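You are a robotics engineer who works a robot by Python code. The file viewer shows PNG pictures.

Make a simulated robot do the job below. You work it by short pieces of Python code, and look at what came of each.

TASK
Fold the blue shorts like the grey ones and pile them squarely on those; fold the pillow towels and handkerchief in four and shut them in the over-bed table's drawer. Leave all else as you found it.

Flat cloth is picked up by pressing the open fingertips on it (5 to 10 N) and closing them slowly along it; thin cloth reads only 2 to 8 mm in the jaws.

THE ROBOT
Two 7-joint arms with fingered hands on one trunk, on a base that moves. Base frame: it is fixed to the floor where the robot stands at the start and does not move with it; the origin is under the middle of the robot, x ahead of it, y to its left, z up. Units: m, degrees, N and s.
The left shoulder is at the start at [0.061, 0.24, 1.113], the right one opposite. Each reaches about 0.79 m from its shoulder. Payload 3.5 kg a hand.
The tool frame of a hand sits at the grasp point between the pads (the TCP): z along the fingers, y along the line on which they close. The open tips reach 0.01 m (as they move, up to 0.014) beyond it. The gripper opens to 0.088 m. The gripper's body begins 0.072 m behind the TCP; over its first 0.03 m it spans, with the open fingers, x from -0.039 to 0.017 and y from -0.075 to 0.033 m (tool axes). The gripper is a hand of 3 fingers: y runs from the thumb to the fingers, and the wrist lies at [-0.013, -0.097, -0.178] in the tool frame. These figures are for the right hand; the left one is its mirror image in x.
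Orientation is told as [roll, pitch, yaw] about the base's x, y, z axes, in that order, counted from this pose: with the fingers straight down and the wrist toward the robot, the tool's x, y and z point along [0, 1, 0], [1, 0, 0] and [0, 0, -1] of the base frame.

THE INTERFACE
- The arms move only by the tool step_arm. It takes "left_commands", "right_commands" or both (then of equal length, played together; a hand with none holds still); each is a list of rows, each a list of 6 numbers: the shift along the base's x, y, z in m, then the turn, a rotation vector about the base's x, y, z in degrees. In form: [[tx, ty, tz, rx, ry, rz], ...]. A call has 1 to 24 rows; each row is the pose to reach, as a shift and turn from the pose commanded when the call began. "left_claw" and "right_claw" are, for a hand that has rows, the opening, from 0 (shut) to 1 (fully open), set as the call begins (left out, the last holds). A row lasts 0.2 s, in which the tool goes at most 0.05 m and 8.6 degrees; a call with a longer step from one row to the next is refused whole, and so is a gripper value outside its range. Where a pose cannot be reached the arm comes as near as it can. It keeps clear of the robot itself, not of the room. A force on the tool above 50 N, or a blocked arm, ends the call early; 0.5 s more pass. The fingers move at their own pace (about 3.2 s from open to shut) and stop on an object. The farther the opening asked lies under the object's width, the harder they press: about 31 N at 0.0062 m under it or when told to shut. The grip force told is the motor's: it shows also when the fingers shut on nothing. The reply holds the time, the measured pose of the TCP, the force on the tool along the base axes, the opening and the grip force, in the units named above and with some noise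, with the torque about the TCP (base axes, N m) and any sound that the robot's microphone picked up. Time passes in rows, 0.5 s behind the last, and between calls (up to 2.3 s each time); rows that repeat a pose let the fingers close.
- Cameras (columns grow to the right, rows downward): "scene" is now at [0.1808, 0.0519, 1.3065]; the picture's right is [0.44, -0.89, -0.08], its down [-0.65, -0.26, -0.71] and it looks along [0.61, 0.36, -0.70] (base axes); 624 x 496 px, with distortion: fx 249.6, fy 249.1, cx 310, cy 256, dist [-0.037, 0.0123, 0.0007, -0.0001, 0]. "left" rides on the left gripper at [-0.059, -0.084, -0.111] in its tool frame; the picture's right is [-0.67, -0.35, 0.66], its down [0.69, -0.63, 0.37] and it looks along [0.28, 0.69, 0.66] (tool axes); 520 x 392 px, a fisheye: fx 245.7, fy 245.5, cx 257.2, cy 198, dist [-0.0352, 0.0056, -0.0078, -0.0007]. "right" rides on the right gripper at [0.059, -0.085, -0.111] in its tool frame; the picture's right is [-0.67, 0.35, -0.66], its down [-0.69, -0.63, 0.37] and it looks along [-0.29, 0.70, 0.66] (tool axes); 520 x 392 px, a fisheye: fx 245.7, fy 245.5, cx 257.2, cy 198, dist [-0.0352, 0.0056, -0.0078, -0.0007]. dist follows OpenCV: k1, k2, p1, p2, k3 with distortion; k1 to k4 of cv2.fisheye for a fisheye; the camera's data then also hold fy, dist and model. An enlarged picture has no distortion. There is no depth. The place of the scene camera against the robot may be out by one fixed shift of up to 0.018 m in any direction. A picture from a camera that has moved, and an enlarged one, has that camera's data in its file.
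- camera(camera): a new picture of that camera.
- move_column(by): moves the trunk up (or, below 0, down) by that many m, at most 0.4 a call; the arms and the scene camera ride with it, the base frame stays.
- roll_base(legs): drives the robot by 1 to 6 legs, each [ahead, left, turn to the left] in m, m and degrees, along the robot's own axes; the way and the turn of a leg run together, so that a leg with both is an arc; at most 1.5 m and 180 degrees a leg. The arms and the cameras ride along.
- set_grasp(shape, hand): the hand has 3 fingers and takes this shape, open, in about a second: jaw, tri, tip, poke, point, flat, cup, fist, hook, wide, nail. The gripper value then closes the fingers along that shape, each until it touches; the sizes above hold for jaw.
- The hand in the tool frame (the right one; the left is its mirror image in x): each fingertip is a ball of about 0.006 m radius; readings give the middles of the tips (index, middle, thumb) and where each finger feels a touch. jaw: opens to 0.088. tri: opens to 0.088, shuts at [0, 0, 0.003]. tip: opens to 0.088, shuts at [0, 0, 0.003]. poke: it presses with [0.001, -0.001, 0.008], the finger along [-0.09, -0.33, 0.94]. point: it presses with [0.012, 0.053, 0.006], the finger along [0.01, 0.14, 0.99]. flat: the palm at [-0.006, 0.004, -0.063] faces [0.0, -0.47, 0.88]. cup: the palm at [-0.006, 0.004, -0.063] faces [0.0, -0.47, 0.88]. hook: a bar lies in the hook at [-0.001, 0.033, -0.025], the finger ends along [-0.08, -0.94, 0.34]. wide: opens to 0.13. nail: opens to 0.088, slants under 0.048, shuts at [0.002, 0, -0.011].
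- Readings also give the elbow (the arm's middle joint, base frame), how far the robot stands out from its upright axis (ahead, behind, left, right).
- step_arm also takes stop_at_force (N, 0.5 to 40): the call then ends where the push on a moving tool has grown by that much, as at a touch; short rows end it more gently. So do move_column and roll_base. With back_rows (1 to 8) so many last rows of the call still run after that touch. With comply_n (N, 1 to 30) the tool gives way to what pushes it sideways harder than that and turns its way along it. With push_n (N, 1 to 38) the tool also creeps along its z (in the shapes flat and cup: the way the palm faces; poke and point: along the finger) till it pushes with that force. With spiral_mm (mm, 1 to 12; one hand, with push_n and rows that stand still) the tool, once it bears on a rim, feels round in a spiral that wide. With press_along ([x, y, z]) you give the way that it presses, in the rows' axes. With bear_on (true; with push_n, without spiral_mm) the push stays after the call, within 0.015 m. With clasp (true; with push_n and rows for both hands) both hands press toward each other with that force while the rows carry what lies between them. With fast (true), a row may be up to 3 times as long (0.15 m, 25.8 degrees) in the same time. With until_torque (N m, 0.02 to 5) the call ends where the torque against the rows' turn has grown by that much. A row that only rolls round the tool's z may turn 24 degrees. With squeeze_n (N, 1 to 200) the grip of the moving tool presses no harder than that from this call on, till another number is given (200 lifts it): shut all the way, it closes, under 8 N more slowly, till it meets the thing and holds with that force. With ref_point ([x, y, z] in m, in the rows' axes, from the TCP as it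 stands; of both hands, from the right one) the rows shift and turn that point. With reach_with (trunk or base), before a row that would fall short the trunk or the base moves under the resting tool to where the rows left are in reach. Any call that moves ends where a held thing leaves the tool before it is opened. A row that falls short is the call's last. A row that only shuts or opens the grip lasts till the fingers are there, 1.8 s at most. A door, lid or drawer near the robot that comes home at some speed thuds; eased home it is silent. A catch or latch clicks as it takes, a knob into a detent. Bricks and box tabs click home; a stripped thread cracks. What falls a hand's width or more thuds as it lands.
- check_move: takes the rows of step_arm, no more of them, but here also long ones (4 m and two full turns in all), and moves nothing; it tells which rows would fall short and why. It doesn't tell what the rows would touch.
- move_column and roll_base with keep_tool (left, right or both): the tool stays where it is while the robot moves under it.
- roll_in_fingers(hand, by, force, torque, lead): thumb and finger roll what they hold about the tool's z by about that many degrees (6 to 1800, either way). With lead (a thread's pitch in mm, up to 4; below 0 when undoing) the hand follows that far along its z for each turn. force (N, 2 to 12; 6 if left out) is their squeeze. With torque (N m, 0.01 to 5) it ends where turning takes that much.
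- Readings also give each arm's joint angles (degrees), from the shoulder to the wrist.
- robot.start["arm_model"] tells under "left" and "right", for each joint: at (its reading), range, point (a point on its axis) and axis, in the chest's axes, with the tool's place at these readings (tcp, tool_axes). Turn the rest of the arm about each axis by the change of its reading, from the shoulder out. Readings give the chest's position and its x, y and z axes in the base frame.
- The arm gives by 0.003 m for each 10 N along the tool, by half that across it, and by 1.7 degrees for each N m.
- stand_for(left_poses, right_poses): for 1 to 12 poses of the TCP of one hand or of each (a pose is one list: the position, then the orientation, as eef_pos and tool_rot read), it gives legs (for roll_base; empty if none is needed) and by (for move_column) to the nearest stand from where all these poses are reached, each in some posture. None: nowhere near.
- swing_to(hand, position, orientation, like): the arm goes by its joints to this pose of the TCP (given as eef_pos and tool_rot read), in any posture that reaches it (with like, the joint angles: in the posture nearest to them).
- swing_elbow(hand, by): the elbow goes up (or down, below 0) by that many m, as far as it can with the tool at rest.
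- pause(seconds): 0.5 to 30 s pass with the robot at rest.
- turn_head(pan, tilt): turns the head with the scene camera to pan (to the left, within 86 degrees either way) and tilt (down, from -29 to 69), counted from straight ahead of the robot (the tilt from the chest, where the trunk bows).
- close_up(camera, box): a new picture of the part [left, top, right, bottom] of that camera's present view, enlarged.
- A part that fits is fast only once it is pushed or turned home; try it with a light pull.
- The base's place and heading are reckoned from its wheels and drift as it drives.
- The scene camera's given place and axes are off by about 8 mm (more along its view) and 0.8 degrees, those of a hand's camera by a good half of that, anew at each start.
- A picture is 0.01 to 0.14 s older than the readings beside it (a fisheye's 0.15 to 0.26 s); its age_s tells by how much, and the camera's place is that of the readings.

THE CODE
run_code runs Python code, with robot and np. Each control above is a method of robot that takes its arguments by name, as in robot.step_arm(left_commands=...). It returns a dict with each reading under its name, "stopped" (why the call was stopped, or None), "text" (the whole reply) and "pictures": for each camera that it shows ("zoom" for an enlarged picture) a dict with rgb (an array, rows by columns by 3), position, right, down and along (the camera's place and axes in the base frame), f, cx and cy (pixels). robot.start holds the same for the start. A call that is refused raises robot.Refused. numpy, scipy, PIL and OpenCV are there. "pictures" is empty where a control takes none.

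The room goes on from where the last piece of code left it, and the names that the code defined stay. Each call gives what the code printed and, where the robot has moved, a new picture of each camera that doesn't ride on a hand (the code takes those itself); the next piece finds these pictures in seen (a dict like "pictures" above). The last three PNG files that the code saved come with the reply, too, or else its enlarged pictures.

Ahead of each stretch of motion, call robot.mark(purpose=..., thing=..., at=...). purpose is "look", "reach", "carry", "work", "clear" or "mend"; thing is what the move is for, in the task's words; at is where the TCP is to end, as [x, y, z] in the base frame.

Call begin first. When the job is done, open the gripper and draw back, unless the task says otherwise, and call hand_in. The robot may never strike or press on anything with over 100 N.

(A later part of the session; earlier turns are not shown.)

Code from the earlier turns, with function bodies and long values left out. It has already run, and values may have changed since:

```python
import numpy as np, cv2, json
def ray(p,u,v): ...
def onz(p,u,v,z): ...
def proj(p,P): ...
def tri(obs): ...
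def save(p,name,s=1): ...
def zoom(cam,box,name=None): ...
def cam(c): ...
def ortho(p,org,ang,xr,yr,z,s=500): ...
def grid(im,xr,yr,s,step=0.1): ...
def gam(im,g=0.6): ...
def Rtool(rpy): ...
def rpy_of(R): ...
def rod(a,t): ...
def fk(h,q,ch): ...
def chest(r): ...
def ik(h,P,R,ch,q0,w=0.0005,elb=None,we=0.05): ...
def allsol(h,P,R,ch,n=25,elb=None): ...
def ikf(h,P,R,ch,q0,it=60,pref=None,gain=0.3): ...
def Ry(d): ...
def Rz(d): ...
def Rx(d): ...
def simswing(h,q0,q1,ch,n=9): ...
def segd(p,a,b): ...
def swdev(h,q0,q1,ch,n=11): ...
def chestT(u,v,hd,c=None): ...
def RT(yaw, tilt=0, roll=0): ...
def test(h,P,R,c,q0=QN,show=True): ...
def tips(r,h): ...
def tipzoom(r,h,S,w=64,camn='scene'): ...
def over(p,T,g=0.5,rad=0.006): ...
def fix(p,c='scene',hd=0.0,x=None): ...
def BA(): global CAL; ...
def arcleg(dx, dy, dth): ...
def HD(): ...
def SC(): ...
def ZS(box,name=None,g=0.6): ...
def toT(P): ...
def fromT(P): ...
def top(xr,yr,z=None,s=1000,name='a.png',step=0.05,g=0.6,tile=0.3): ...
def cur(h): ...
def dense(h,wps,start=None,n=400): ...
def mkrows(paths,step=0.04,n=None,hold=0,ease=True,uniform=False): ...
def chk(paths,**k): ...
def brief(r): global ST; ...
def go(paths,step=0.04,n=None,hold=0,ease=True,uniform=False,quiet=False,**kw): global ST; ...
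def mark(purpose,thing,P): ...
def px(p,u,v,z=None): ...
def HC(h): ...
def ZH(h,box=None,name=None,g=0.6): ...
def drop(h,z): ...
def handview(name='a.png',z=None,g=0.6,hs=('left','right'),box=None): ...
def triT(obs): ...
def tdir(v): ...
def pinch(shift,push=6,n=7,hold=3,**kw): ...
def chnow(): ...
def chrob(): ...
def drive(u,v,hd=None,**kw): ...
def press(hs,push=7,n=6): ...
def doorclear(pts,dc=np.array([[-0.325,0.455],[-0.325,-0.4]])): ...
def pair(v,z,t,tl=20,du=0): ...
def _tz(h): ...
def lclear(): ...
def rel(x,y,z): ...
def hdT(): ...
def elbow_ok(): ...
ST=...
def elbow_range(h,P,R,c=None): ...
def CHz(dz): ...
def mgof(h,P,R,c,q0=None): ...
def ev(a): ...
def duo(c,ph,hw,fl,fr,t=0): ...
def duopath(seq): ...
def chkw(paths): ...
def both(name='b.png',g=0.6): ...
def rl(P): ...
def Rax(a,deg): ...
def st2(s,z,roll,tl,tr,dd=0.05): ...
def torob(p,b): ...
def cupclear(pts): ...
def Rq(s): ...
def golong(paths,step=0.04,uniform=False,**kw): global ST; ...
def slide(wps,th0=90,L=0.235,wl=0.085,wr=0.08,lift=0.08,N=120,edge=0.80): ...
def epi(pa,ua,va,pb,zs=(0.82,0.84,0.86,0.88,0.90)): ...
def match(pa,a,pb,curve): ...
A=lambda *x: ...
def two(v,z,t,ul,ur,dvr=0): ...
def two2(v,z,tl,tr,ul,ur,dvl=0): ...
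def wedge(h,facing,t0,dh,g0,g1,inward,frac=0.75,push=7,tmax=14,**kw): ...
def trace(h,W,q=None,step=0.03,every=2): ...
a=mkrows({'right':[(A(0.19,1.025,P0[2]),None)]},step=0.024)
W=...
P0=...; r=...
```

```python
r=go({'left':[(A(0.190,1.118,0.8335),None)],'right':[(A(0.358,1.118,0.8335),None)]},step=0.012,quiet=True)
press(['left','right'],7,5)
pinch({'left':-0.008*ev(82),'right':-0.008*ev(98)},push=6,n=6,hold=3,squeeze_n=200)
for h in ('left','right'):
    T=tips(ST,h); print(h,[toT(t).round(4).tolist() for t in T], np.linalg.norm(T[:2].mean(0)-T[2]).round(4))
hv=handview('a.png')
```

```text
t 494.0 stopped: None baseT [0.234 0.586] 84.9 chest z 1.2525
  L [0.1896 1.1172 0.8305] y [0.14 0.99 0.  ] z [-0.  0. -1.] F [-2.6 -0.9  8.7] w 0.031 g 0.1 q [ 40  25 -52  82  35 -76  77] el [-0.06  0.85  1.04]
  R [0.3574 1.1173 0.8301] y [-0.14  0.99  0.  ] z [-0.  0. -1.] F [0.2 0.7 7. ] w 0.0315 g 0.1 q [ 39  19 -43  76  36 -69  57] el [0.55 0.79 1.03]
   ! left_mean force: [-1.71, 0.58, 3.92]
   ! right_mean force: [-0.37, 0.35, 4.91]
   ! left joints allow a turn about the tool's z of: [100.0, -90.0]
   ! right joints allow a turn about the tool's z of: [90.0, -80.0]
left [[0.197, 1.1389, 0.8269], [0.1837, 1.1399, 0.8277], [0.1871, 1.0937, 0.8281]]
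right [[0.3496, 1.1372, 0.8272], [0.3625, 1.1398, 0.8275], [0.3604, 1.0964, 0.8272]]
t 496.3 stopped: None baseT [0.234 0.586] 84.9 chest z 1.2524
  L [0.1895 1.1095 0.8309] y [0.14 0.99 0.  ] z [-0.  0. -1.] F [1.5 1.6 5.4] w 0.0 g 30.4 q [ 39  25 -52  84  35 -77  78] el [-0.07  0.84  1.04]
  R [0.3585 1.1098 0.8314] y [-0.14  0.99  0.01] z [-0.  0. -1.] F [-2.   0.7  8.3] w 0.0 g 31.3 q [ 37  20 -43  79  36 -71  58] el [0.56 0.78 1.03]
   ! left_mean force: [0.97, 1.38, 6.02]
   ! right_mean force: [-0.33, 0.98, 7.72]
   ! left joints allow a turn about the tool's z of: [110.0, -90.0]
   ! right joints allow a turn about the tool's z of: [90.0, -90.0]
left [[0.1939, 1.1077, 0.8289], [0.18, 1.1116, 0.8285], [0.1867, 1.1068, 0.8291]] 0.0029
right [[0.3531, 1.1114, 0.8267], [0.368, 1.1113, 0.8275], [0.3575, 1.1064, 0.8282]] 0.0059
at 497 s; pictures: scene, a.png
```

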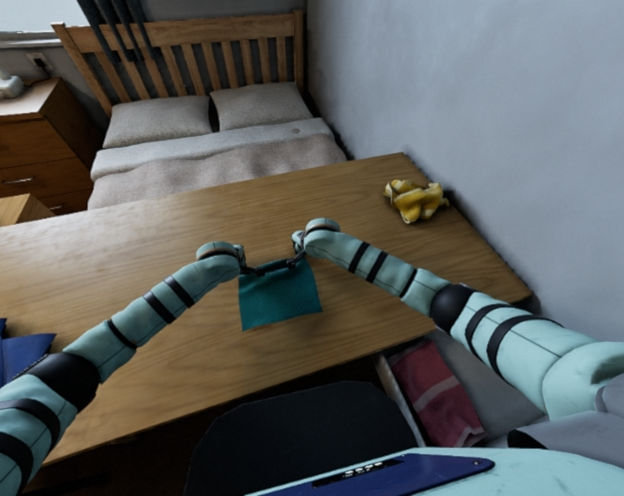

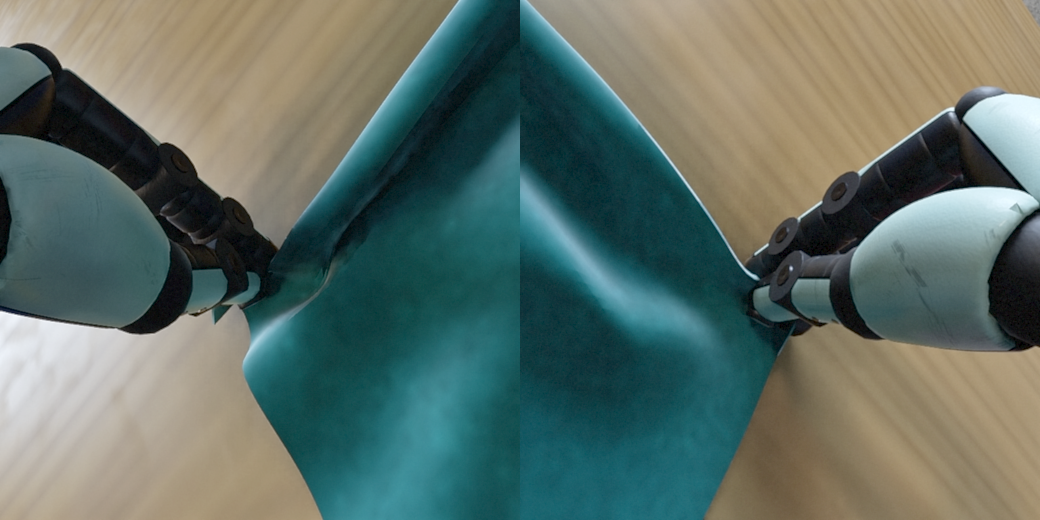

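```python
def hk(v,z,ul,ur,t=0,dl=0): return ((A(ul,v+dl,z),RT(82,t)),(A(ur,v,z),RT(98,t)))
pp=duopath([hk(1.097,0.858,0.189,0.358),hk(1.04,0.886,0.188,0.357),hk(0.985,0.876,0.187,0.356,4,0.004)])
if chkw(pp):
    mark('work','handkerchief',(0.355,0.945,0.835))
    r=go(pp,step=0.015)
    top((0.1,0.5),(0.85,1.15),0.824,2200,'top.png')
    hv=handview('a.png',box=[130,130,390,390])
```

```text
every row is in reach
t 500.7 stopped: None baseT [0.234 0.586] 84.9 chest z 1.2524
  L [0.1867 0.9891 0.8743] y [0.14 0.99 0.07] z [ 0.01  0.07 -1.  ] F [ 1.4  1.1 -0.2] w 0.0 g 30.8 q [  25   29  -52  117   31 -100   93] el [-0.11  0.78  1.01]
  R [0.3567 0.9844 0.8742] y [-0.14  0.99  0.06] z [-0.01  0.06 -1.  ] F [-2.2 -0.3  0. ] w 0.0 g 31.5 q [ 20  27 -44 115  32 -91  70] el [0.6  0.69 0.99]
   ! left joints allow a turn about the tool's z of: [310.0, -60.0]
   ! right joints allow a turn about the tool's z of: [50.0, -300.0]
at 503 s; pictures: scene, top.png, a.png
```

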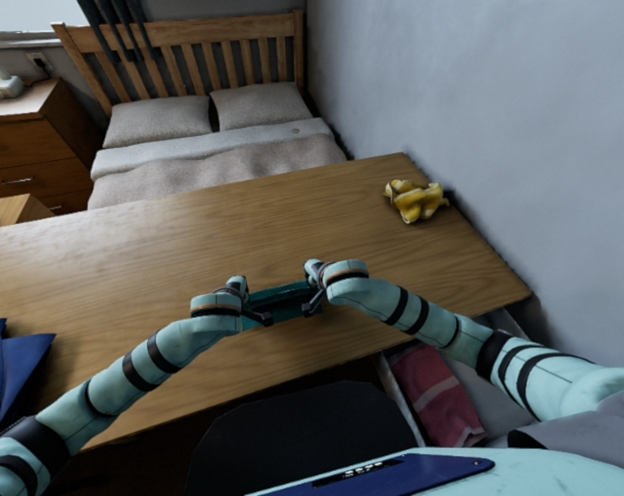

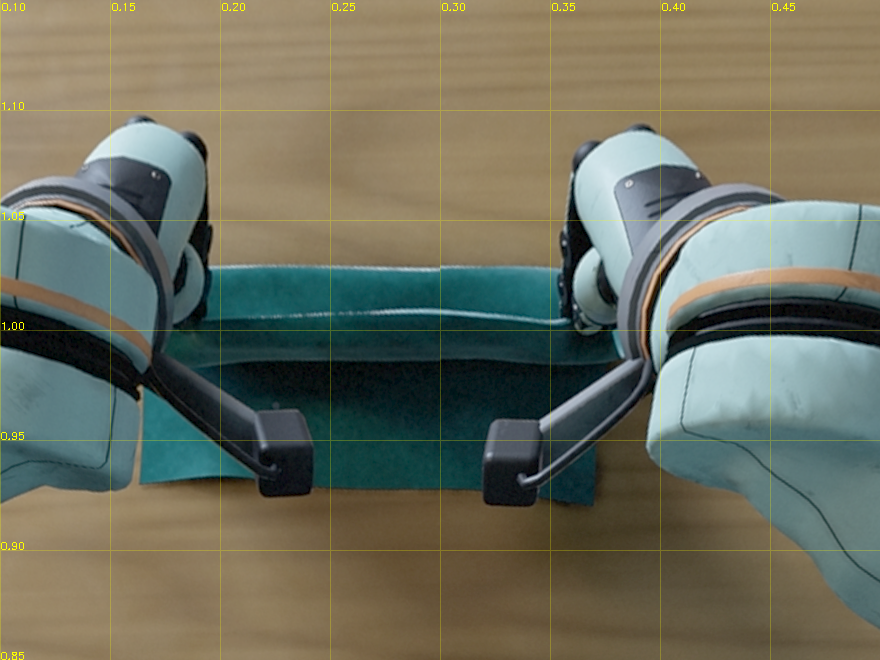

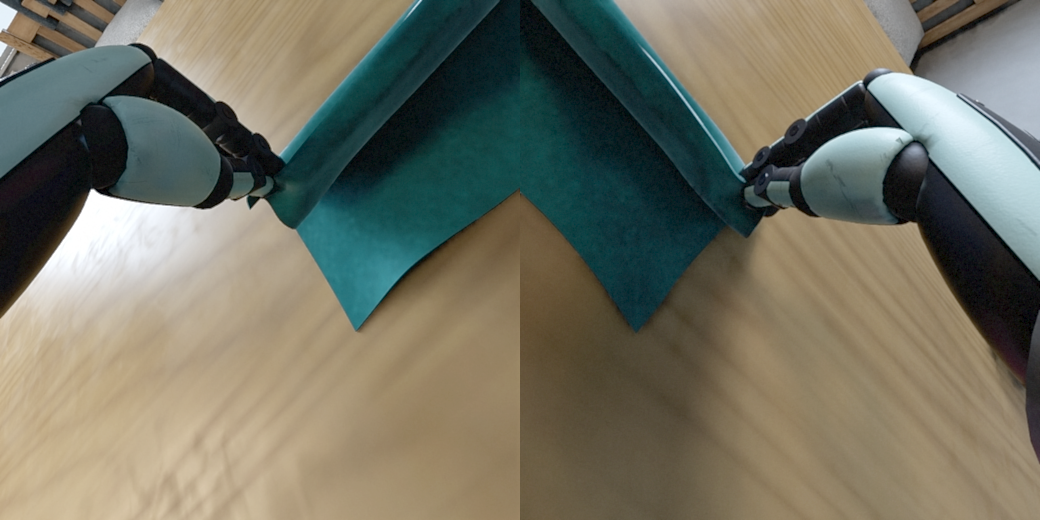

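```python
pp=duopath([hk(0.952,0.856,0.184,0.353,10,0.012),hk(0.936,0.838,0.183,0.351,12,0.016)])
if chkw(pp):
    r=go(pp,step=0.012)
    hv=handview('a.png')
    top((0.1,0.5),(0.85,1.15),0.824,2200,'top.png')
```

```text
every row is in reach
t 507.1 stopped: None baseT [0.234 0.586] 84.9 chest z 1.2526
  L [0.1833 0.9516 0.8378] y [0.14 0.97 0.21] z [ 0.03  0.21 -0.98] F [1.  0.7 0.7] w 0.0 g 30.9 q [ 18  32 -62 117   9 -92  99] el [-0.12  0.74  1.  ]
  R [0.351  0.9352 0.8374] y [-0.13  0.97  0.21] z [-0.03  0.21 -0.98] F [-2.6  0.2  1.9] w 0.0 g 30.9 q [  9  30 -52 118   6 -76  75] el [0.61 0.63 0.98]
   ! left joints allow a turn about the tool's z of: [220.0, -60.0]
   ! right joints allow a turn about the tool's z of: [50.0, -220.0]
at 507 s; pictures: scene, a.png, top.png
```

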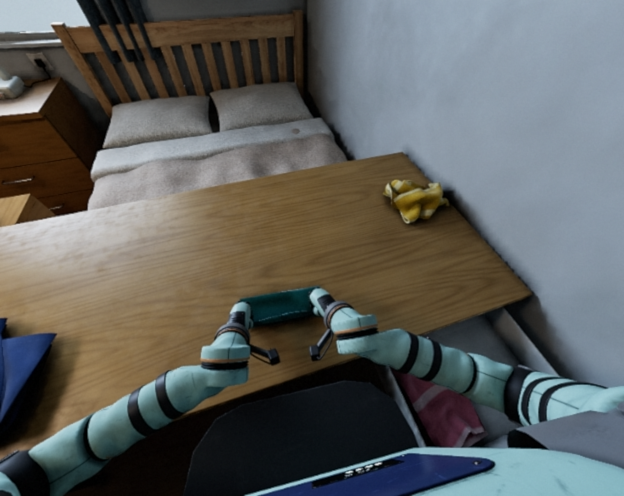

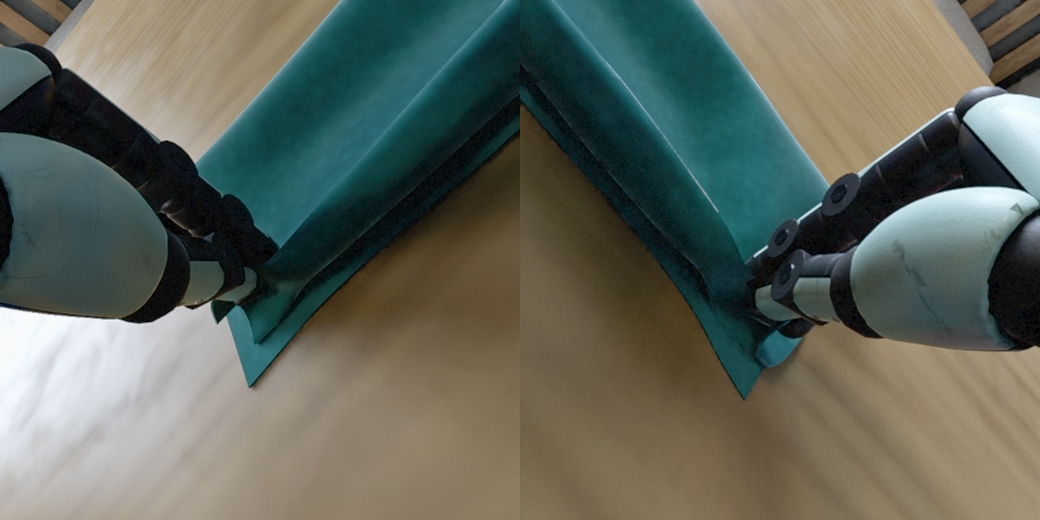

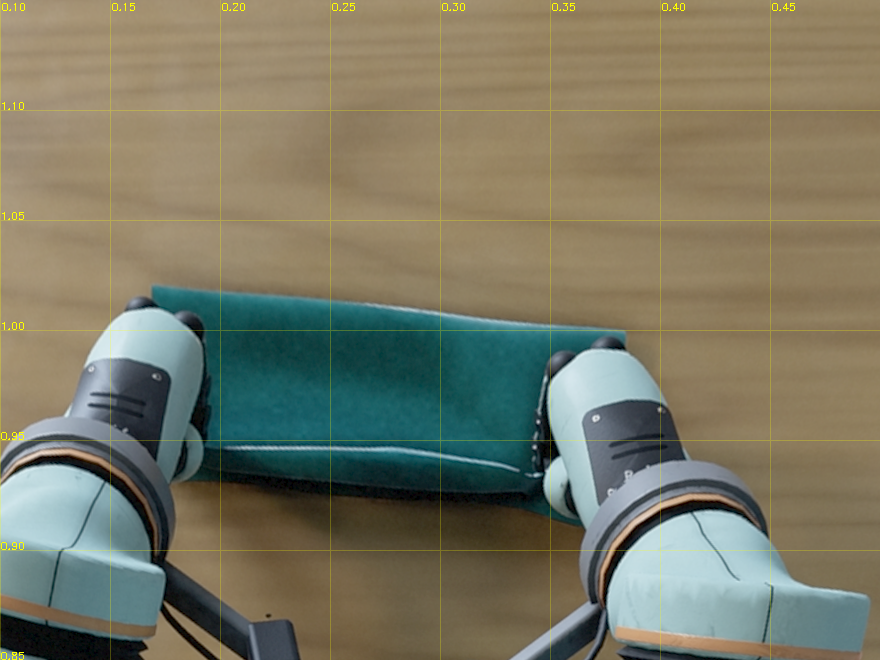

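```python
print('bottom L',px(hv[0],250,386,0.822).round(4),'bottom R',px(hv[1],225,400,0.823).round(4))
for uv in [(200,160),(270,75),(340,0)]: print('crease L',px(hv[0],*uv,0.828).round(4))
for uv in [(308,182),(240,85),(178,0)]: print('crease R',px(hv[1],*uv,0.828).round(4))
for uv in [(330,300),(430,215),(519,135)]: print('edge L',px(hv[0],*uv,0.822).round(4))
for uv in [(180,310),(90,205),(0,100)]: print('edge R',px(hv[1],*uv,0.822).round(4))
zl=ZH('left',[235,215,305,290],None,0.5); zr=ZH('right',[205,215,280,290],None,0.45)
save(np.hstack([gam(zl['rgb'],0.5),gam(zr['rgb'],0.42)]),'z.png')
```

```text
bottom L [0.1614 0.928  0.822 ] bottom R [0.3624 0.9131 0.823 ]
crease L [0.1851 1.0261 0.828 ]
crease L [0.231  1.0272 0.828 ]
crease L [0.2703 1.0228 0.828 ]
crease R [0.3517 1.0103 0.828 ]
crease R [0.3048 1.0184 0.828 ]
crease R [0.2638 1.0239 0.828 ]
edge L [0.1949 0.9287 0.822 ]
edge L [0.2291 0.9245 0.822 ]
edge L [0.2568 0.9221 0.822 ]
edge R [0.3392 0.9233 0.822 ]
edge R [0.3032 0.9254 0.822 ]
edge R [0.2695 0.9274 0.822 ]
at 507 s; pictures: z.png
```

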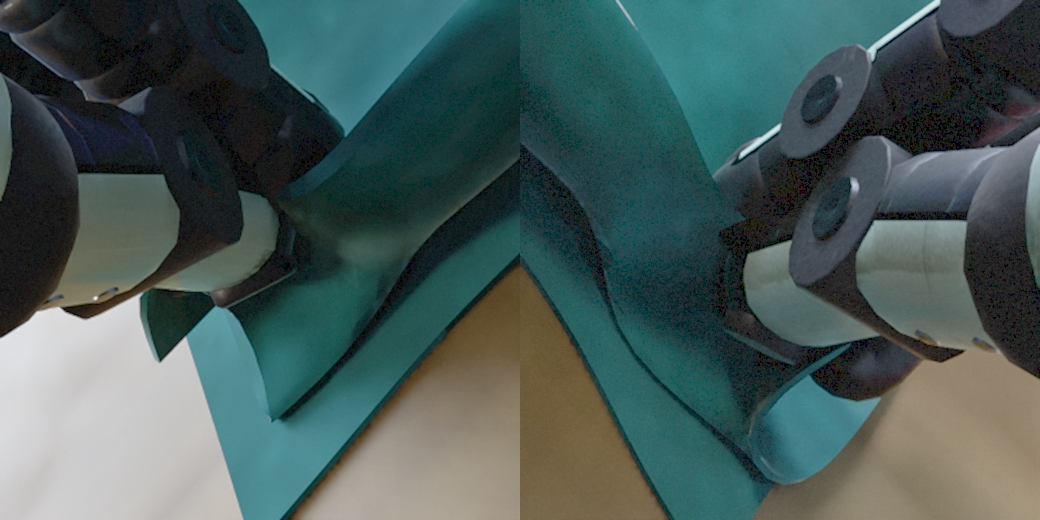

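```python
pp=duopath([hk(0.965,0.866,0.185,0.354,12,0.012),hk(0.995,0.872,0.186,0.356,14,0.006),hk(0.982,0.855,0.185,0.355,16,0.005),hk(0.968,0.838,0.184,0.354,16,0.006)])
if chkw(pp):
    r=go(pp,step=0.012,uniform=True)
    hv=handview('a.png')
    top((0.1,0.5),(0.85,1.15),0.824,2200,'top.png')
```

```text
every row is in reach
t 510.2 stopped: None baseT [0.234 0.586] 84.9 chest z 1.2519
  L [0.184  0.9748 0.8386] y [0.13 0.95 0.27] z [ 0.04  0.27 -0.96] F [3.  1.8 1.3] w 0.0 g 30.9 q [ 20  32 -62 114   5 -87 100] el [-0.12  0.75  1.  ]
  R [0.3538 0.9694 0.8386] y [-0.13  0.95  0.27] z [-0.04  0.27 -0.96] F [-2.6 -0.3  1.2] w 0.0 g 30.9 q [ 12  30 -51 114   4 -70  75] el [0.61 0.65 0.99]
   ! left joints allow a turn about the tool's z of: [230.0, -60.0]
   ! right joints allow a turn about the tool's z of: [60.0, -230.0]
at 512 s; pictures: scene, a.png, top.png
```

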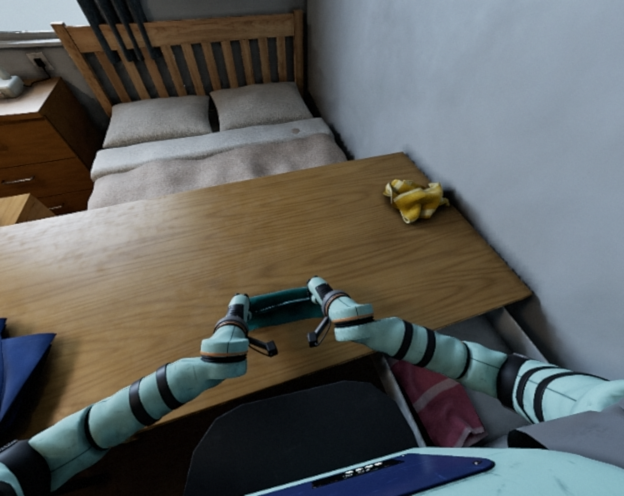

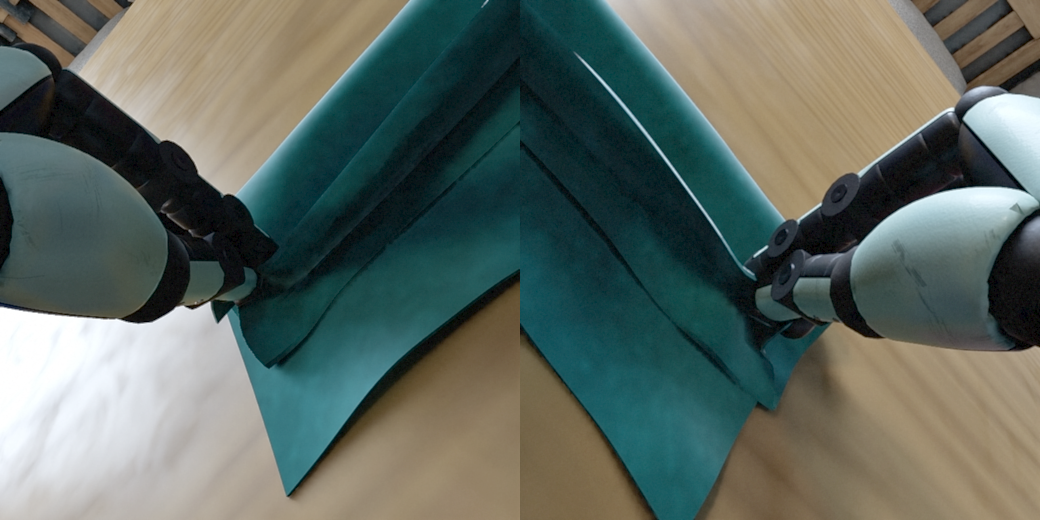

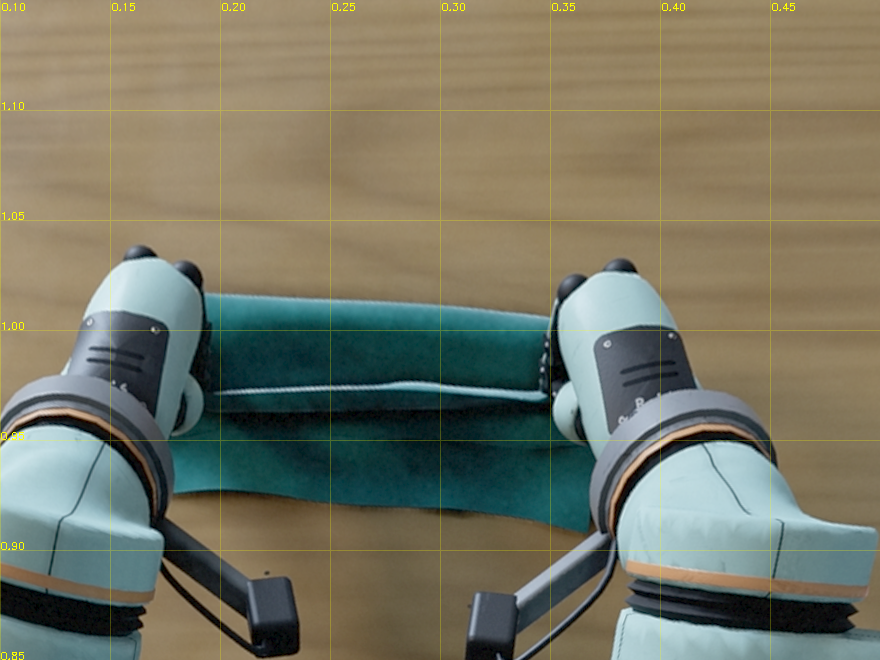

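```python
pp=duopath([hk(0.99,0.885,0.186,0.356,12,0.008),hk(1.018,0.912,0.188,0.358,10,0.012),hk(1.015,0.892,0.188,0.358,12,0.012),hk(0.985,0.868,0.186,0.356,16,0.011),hk(0.966,0.85,0.184,0.354,18,0.01),hk(0.961,0.838,0.183,0.353,18,0.01)])
if chkw(pp):
    mark('mend','handkerchief',(0.353,0.961,0.838))
    r=go(pp,n=18,uniform=True)
    hv=handview('a.png')
    top((0.1,0.5),(0.85,1.15),0.824,2200,'top.png')
```

```text
every row is in reach
t 518.7 stopped: None baseT [0.234 0.586] 84.9 chest z 1.2522
  L [0.1829 0.9716 0.8381] y [0.13 0.94 0.32] z [ 0.04  0.31 -0.95] F [3.8 0.3 1.9] w 0.0 g 31.1 q [ 19  32 -63 114   0 -86 101] el [-0.12  0.74  1.  ]
  R [0.3523 0.9606 0.8373] y [-0.14  0.94  0.31] z [-0.05  0.31 -0.95] F [-4.1 -0.8  1.1] w 0.0 g 31.1 q [ 10  30 -52 114  -2 -67  76] el [0.61 0.64 0.98]
   ! left joints allow a turn about the tool's z of: [230.0, -60.0]
   ! right joints allow a turn about the tool's z of: [50.0, -220.0]
at 519 s; pictures: scene, a.png, top.png
```

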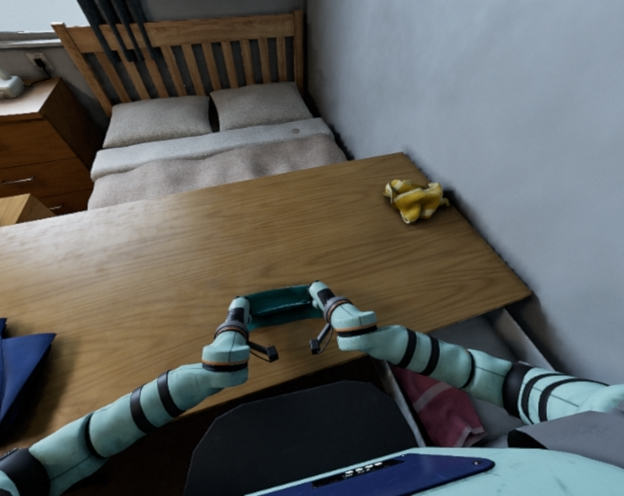

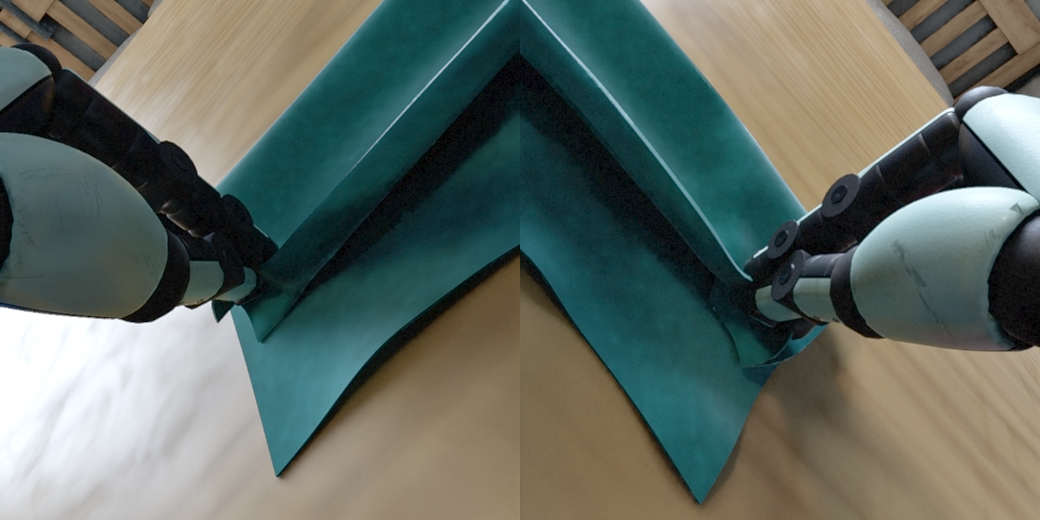

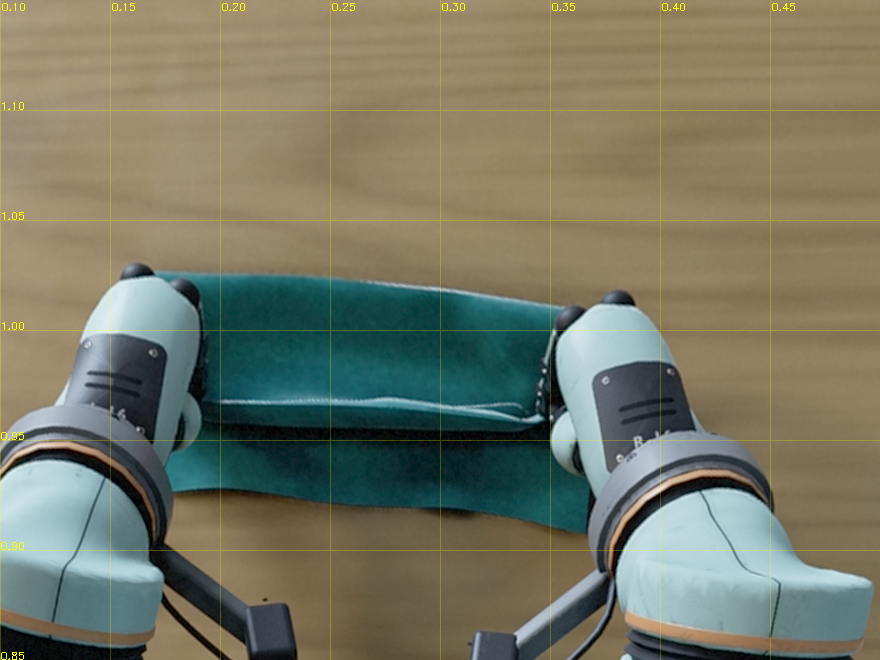

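```python
pp=duopath([hk(0.954,0.838,0.182,0.354,10,0.01),hk(0.947,0.838,0.181,0.354,3,0.01),hk(0.93,0.838,0.180,0.354,0,0.011),hk(0.908,0.838,0.179,0.353,0,0.014),hk(0.903,0.85,0.178,0.354,0,0.014),hk(0.915,0.875,0.172,0.362,0,0.014)])
if chkw(pp):
    mark('clear','handkerchief',(0.362,0.915,0.875))
    r=go(pp,n=15,uniform=True,ease=False,left_claw=0.28,right_claw=0.28)
    hv=handview('a.png',box=[130,60,390,320])
    top((0.1,0.5),(0.85,1.15),0.824,2200,'top.png')
```

```text
every row is in reach
t 522.7 stopped: None baseT [0.234 0.586] 84.9 chest z 1.2518
  L [0.1703 0.9286 0.8738] y [ 0.14  0.99 -0.  ] z [-0. -0. -1.] F [-0.6  0.4 -1.8] w 0.0278 g 0.1 q [  16   30  -52  126   33 -109   94] el [-0.12  0.74  0.99]
  R [0.3633 0.9152 0.875 ] y [-0.14  0.99 -0.  ] z [ 0.01 -0.   -1.  ] F [0.2 0.  0.4] w 0.0265 g 0.1 q [  10   27  -43  127   32 -100   72] el [0.6  0.64 0.98]
   ! left joints allow a turn about the tool's z of: [320.0, -50.0]
   ! right joints allow a turn about the tool's z of: [60.0, -310.0]
at 523 s; pictures: scene, a.png, top.png
```

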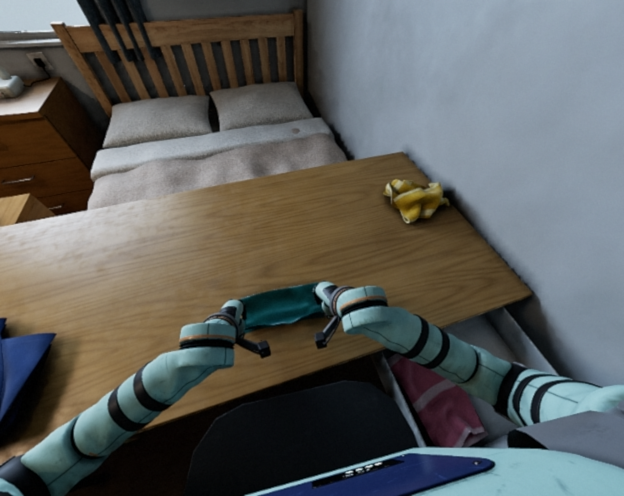

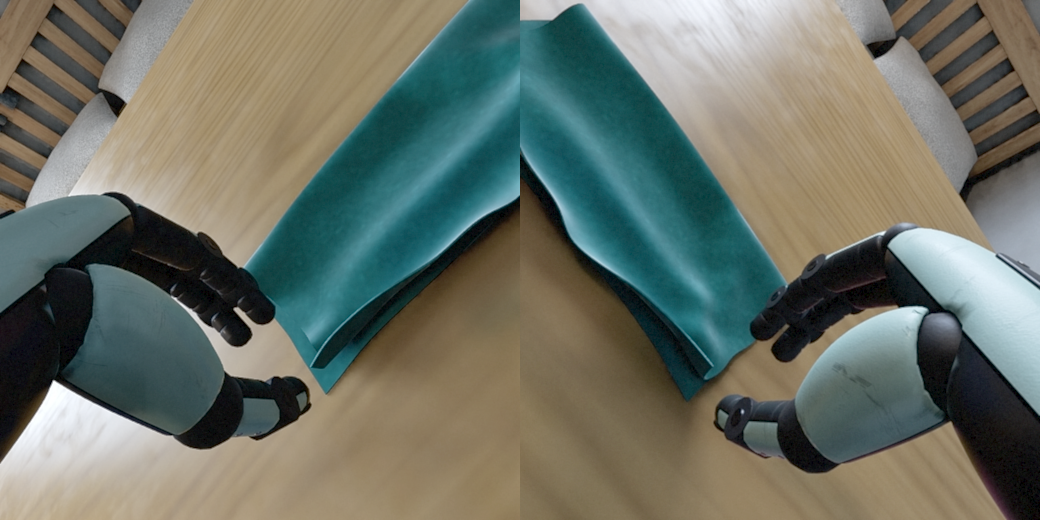

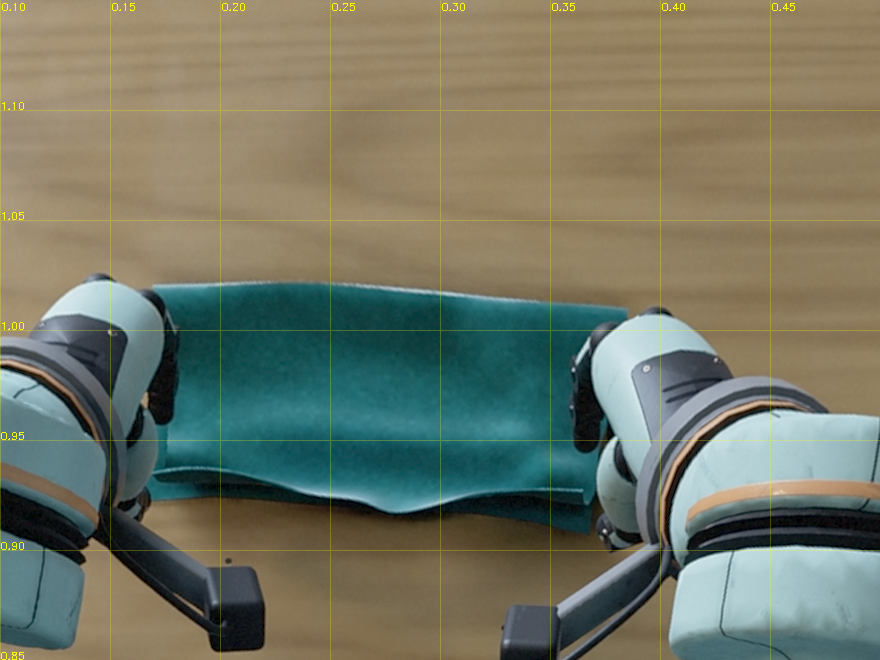

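```python
W={'left':[(A(0.165,0.945,0.89),RT(55,2)),(A(0.176,0.966,0.88),RT(15,4)),(A(0.18,0.97,0.858),RT(-4,5))],'right':[(A(0.41,0.93,0.90),RT(98,2)),(A(0.48,0.96,0.915),RT(98,4)),(A(0.53,0.98,0.92),RT(98,4))]}
if chkw(W):
    mark('reach','handkerchief',(0.18,0.97,0.831))
    r=go(W,step=0.02,uniform=True,left_claw=0.38)
    hv=handview('a.png',z=0.827,hs=('left',),box=[190,130,400,340])
    top((0.1,0.5),(0.85,1.15),0.824,2200,'top.png')
```

```text
every row is in reach
t 528.0 stopped: None baseT [0.234 0.586] 84.9 chest z 1.2523
  L [0.1807 0.9697 0.8581] y [ 0.99 -0.07  0.09] z [ 0.09 -0.01 -1.  ] F [-1.2  1.  -0.8] w 0.0343 g 0.0 q [ 49  51 -73 101 104 -43 -35] el [-0.17  0.86  1.13]
  R [0.5301 0.9795 0.92  ] y [-0.14  0.99  0.07] z [-0.01  0.07 -1.  ] F [ 0.2  0.1 -0.5] w 0.0265 g 0.0 q [ 10  52 -23 123  52 -75  54] el [0.71 0.63 1.06]
   ! left joints allow a turn about the tool's z of: [220.0, -140.0]
   ! right joints allow a turn about the tool's z of: [100.0, -280.0]
at 528 s; pictures: scene, a.png, top.png
```

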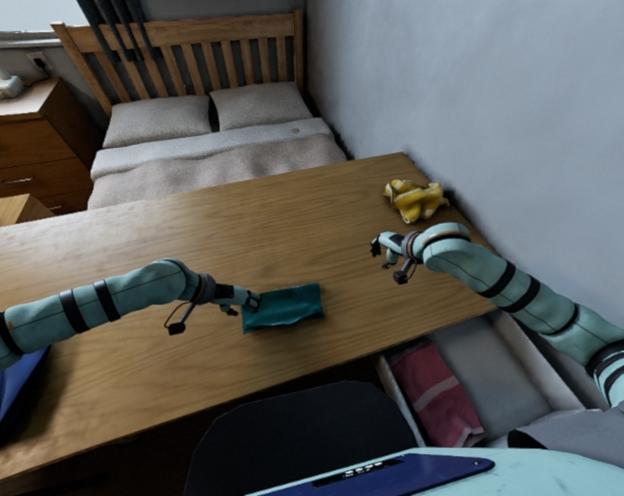

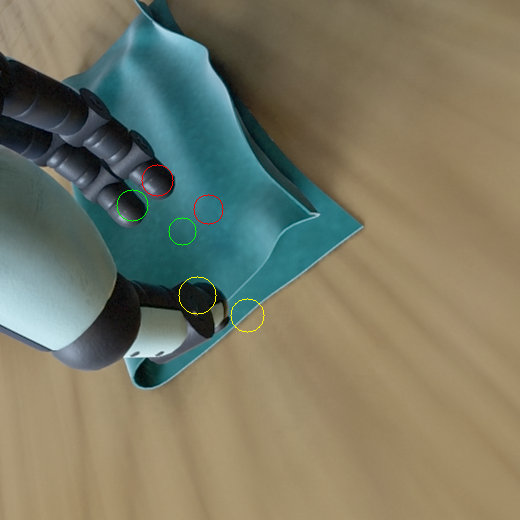

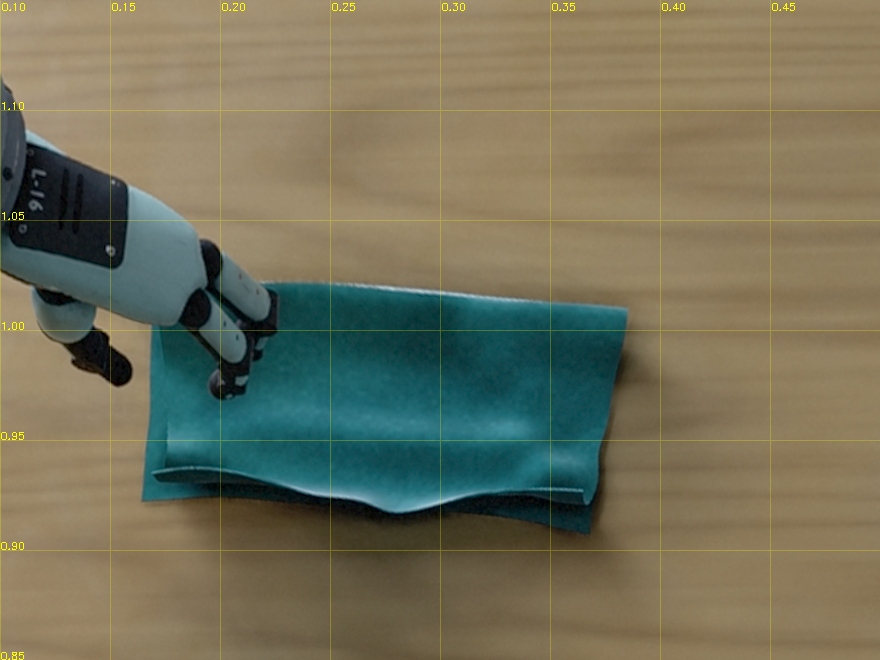

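```python
r=go({'left':[(A(0.184,0.969,0.835),RT(-4,5))]},step=0.012,quiet=True)
press(['left'],8,5)
wedge('left',-4,5,0.0035,0.047,0.012,1,frac=0.8,push=8,tmax=11)
PLf,RL=cur('left')
mark('work','handkerchief',(0.325,0.96,0.84))
r=go({'left':[(PLf,None),(PLf+A(0,0,0.001),None),(PLf+A(0.002,0,0.012),None),(PLf+A(0.012,-0.001,0.03),RT(-4,11))]},n=7,uniform=True,ease=False)
T=tips(ST,'left'); print([toT(t).round(4).tolist() for t in T], np.linalg.norm(T[:2].mean(0)-T[2]).round(4))
hv=handview('a.png',hs=('left',),box=[190,150,390,350])
z2=ZH('right',[40,100,200,260],'z2.png',0.55)
```

```text
t 530.4 stopped: None baseT [0.234 0.586] 84.9 chest z 1.2523
  L [0.1843 0.969  0.8324] y [ 0.99 -0.07  0.09] z [ 0.08 -0.01 -1.  ] F [-2.6 -0.1  7.4] w 0.0335 g 0.2 q [ 47  48 -74  96 103 -42 -38] el [-0.16  0.86  1.11]
  R [0.5302 0.9791 0.9196] y [-0.14  0.99  0.07] z [-0.01  0.07 -1.  ] F [ 0.   0.  -0.4] w 0.0265 g 0.1 q [ 10  52 -23 122  51 -75  54] el [0.71 0.63 1.06]
   ! left_mean force: [-1.46, 1.06, 4.33]
   ! left_touch: [-, -, [-0.0043, -0.0262, 0.01]]
   ! right_mean force: [-0.07, -0.19, -0.36]
   ! left joints allow a turn about the tool's z of: [220.0, -140.0]
left [[0.2068, 0.9623, 0.8314], [0.2082, 0.9767, 0.831], [0.1621, 0.9708, 0.8274]]
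t 532.7 stopped: None baseT [0.234 0.586] 84.9 chest z 1.2522
  L [0.1982 0.9679 0.8306] y [ 0.98 -0.07  0.19] z [ 0.19 -0.01 -0.98] F [-1.7  0.3  2.6] w 0.0 g 31.0 q [ 43  46 -70  94 109 -41 -48] el [-0.15  0.85  1.1 ]
  R [0.5305 0.9794 0.9196] y [-0.14  0.99  0.07] z [-0.01  0.07 -1.  ] F [0.6 0.  0.5] w 0.0265 g 0.0 q [ 10  52 -23 123  51 -75  54] el [0.71 0.63 1.06]
   ! left_mean force: [-2.86, 1.71, 4.92]
   ! right_mean force: [0.08, -0.29, 0.02]
   ! left joints allow a turn about the tool's z of: [280.0, -10.0]
left [[0.1962, 0.9633, 0.8279], [0.1971, 0.9768, 0.8281], [0.1995, 0.9697, 0.8297]] gap 0.0033
t 534.7 stopped: None baseT [0.234 0.586] 84.9 chest z 1.2523
  L [0.2099 0.967  0.8599] y [ 0.98 -0.07  0.19] z [ 0.19 -0.01 -0.98] F [-1.4  0.7 -1.8] w 0.0 g 3.3 q [ 46  47 -70  99 106 -41 -40] el [-0.16  0.86  1.11]
  R [0.5306 0.9799 0.9199] y [-0.14  0.99  0.07] z [-0.01  0.07 -1.  ] F [0.3 0.2 0.1] w 0.0265 g 0.0 q [ 10  52 -23 123  52 -75  54] el [0.71 0.63 1.06]
   ! left joints allow a turn about the tool's z of: [220.0, -10.0]
[[0.212, 0.9601, 0.8569], [0.2117, 0.9766, 0.8573], [0.2101, 0.968, 0.8585]] 0.0022
at 535 s; pictures: scene, a.png, z2.png
```

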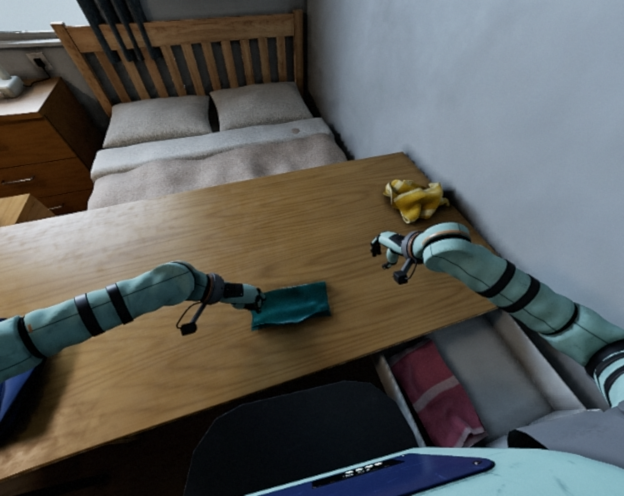

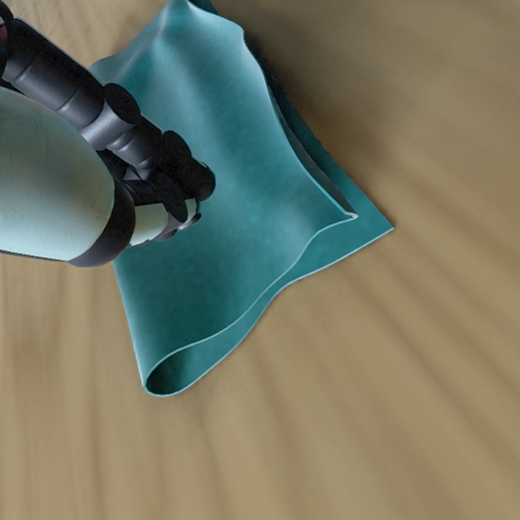

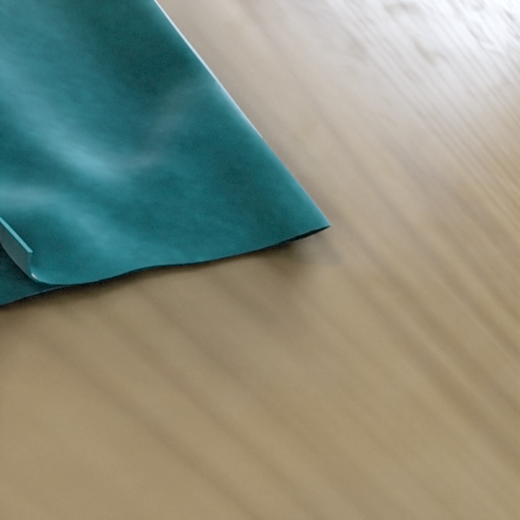

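```python
top((0.1,0.5),(0.85,1.15),0.824,2200,'top.png')
for uv in [(394,228),(290,285),(235,350),(165,395)]: print(px(hv[0],*uv,0.822).round(4))
for uv in [(310,235),(285,275),(230,328)]: print('top',px(hv[0],*uv,0.826).round(4))
```

```text
[0.1766 0.928  0.822 ]
[0.1846 0.9635 0.822 ]
[0.1803 0.9907 0.822 ]
[0.1847 1.0228 0.822 ]
top [0.1902 0.948  0.826 ]
top [0.1856 0.9618 0.826 ]
top [0.1846 0.987  0.826 ]
at 535 s; pictures: top.png
```

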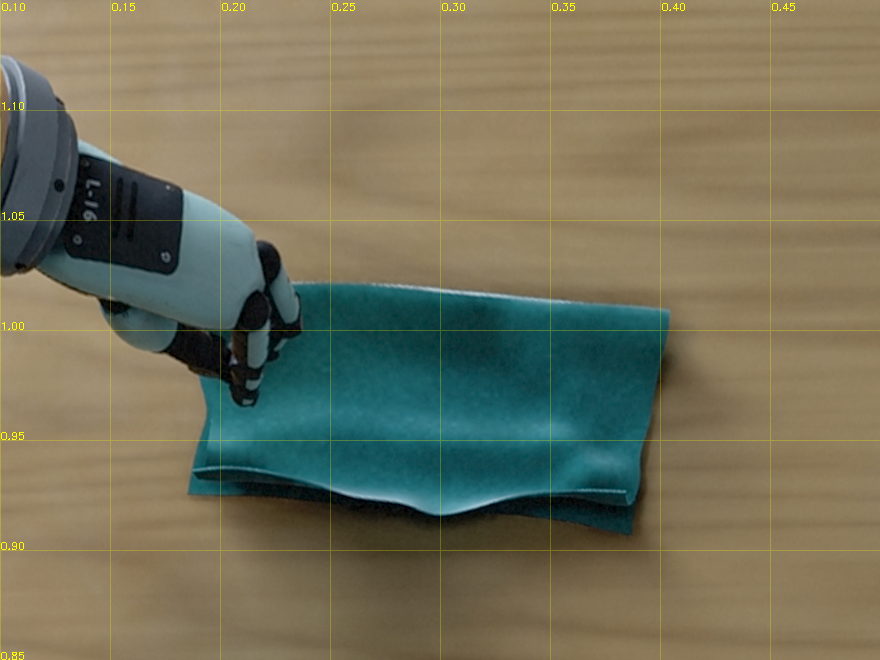

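```python
mark('mend','handkerchief',(0.205,0.969,0.831))
r=go({'left':[(A(0.206,0.968,0.858),RT(-4,5)),(A(0.2045,0.969,0.852),RT(-4,1)),(A(0.2045,0.969,0.834),RT(-4,1))]},n=12,uniform=True,left_claw=0.44,quiet=True)
press(['left'],8,5)
hv=handview('a.png',hs=('left',),box=[190,150,390,350])
```

```text
t 538.9 stopped: None baseT [0.234 0.586] 84.9 chest z 1.2523
  L [0.2054 0.97   0.8304] y [ 1.   -0.06  0.02] z [ 0.02  0.   -1.  ] F [-0.6  0.2  9.2] w 0.0393 g 0.1 q [ 51  44 -77  96  95 -44 -27] el [-0.14  0.87  1.12]
  R [0.5306 0.9794 0.9199] y [-0.14  0.99  0.07] z [-0.01  0.07 -1.  ] F [ 0.4  0.1 -0.1] w 0.0265 g 0.1 q [ 10  52 -23 122  52 -75  54] el [0.71 0.63 1.06]
   ! left_mean force: [-0.45, 0.45, 5.4]
   ! left_touch: [-, -, [-0.0033, -0.0304, 0.0103]]
   ! right_mean force: [0.23, -0.05, -0.07]
   ! left joints allow a turn about the tool's z of: [220.0, -130.0]
left [[0.2301, 0.9646, 0.8274], [0.2311, 0.9771, 0.8282], [0.1784, 0.9723, 0.8279]]
at 539 s; pictures: scene, a.png
```

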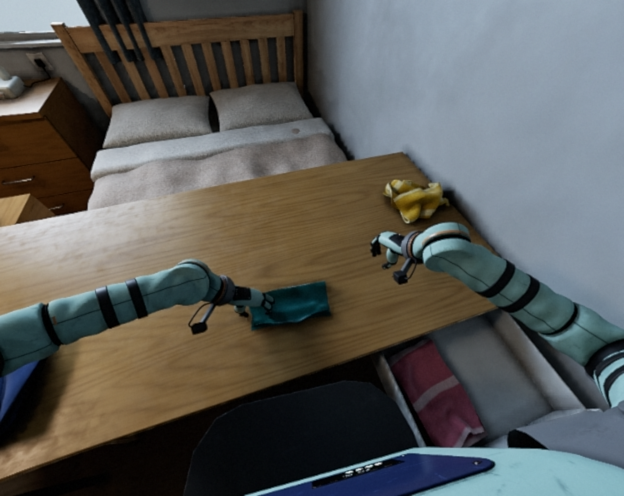

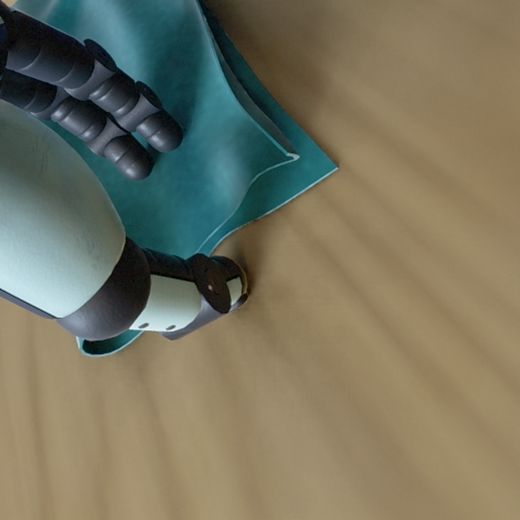

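```python
pinch({'left':0.012*ev(-4)},push=8,n=6,hold=4)
PLf,RL=cur('left')
mark('work','handkerchief',(0.345,0.96,0.84))
r=go({'left':[(PLf+A(0.002,0,0.012),None),(PLf+A(0.012,-0.001,0.03),RT(-4,4))]},n=5)
T=tips(ST,'left'); print([toT(t).round(4).tolist() for t in T], np.linalg.norm(T[:2].mean(0)-T[2]).round(4))
hv=handview('a.png',hs=('left',),box=[190,150,390,350])
top((0.1,0.5),(0.85,1.15),0.824,2200,'top.png')
```

```text
t 541.4 stopped: None baseT [0.234 0.586] 84.9 chest z 1.2522
  L [0.2168 0.9688 0.8309] y [ 1.   -0.06  0.02] z [ 0.02  0.   -1.  ] F [-2.3 -1.3  5. ] w 0.0 g 30.7 q [ 51  42 -77  95  94 -44 -25] el [-0.13  0.88  1.11]
  R [0.5305 0.9796 0.92  ] y [-0.14  0.99  0.07] z [-0.01  0.07 -1.  ] F [ 0.5 -0.5  0. ] w 0.0265 g 0.0 q [ 10  52 -23 122  52 -75  54] el [0.71 0.63 1.06]
   ! left_mean force: [-2.42, 1.31, 7.54]
   ! right_mean force: [0.03, -0.35, -0.1]
   ! left joints allow a turn about the tool's z of: [220.0, -130.0]
t 542.9 stopped: None baseT [0.234 0.586] 84.9 chest z 1.2523
  L [0.2284 0.968  0.8584] y [ 1.   -0.07  0.07] z [ 0.07 -0.01 -1.  ] F [-2.5 -0.  -2.6] w 0.0 g 31.2 q [ 52  44 -75  99  96 -44 -24] el [-0.13  0.88  1.12]
  R [0.5306 0.9798 0.9199] y [-0.14  0.99  0.07] z [-0.01  0.07 -1.  ] F [ 0.2 -0.6 -0.2] w 0.0265 g 0.2 q [ 10  52 -23 123  52 -75  54] el [0.71 0.63 1.06]
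   ! left joints allow a turn about the tool's z of: [220.0, -130.0]
[[0.2289, 0.9623, 0.8555], [0.2271, 0.9771, 0.8555], [0.219, 0.9691, 0.8544]] 0.0091
at 543 s; pictures: scene, a.png, top.png
```

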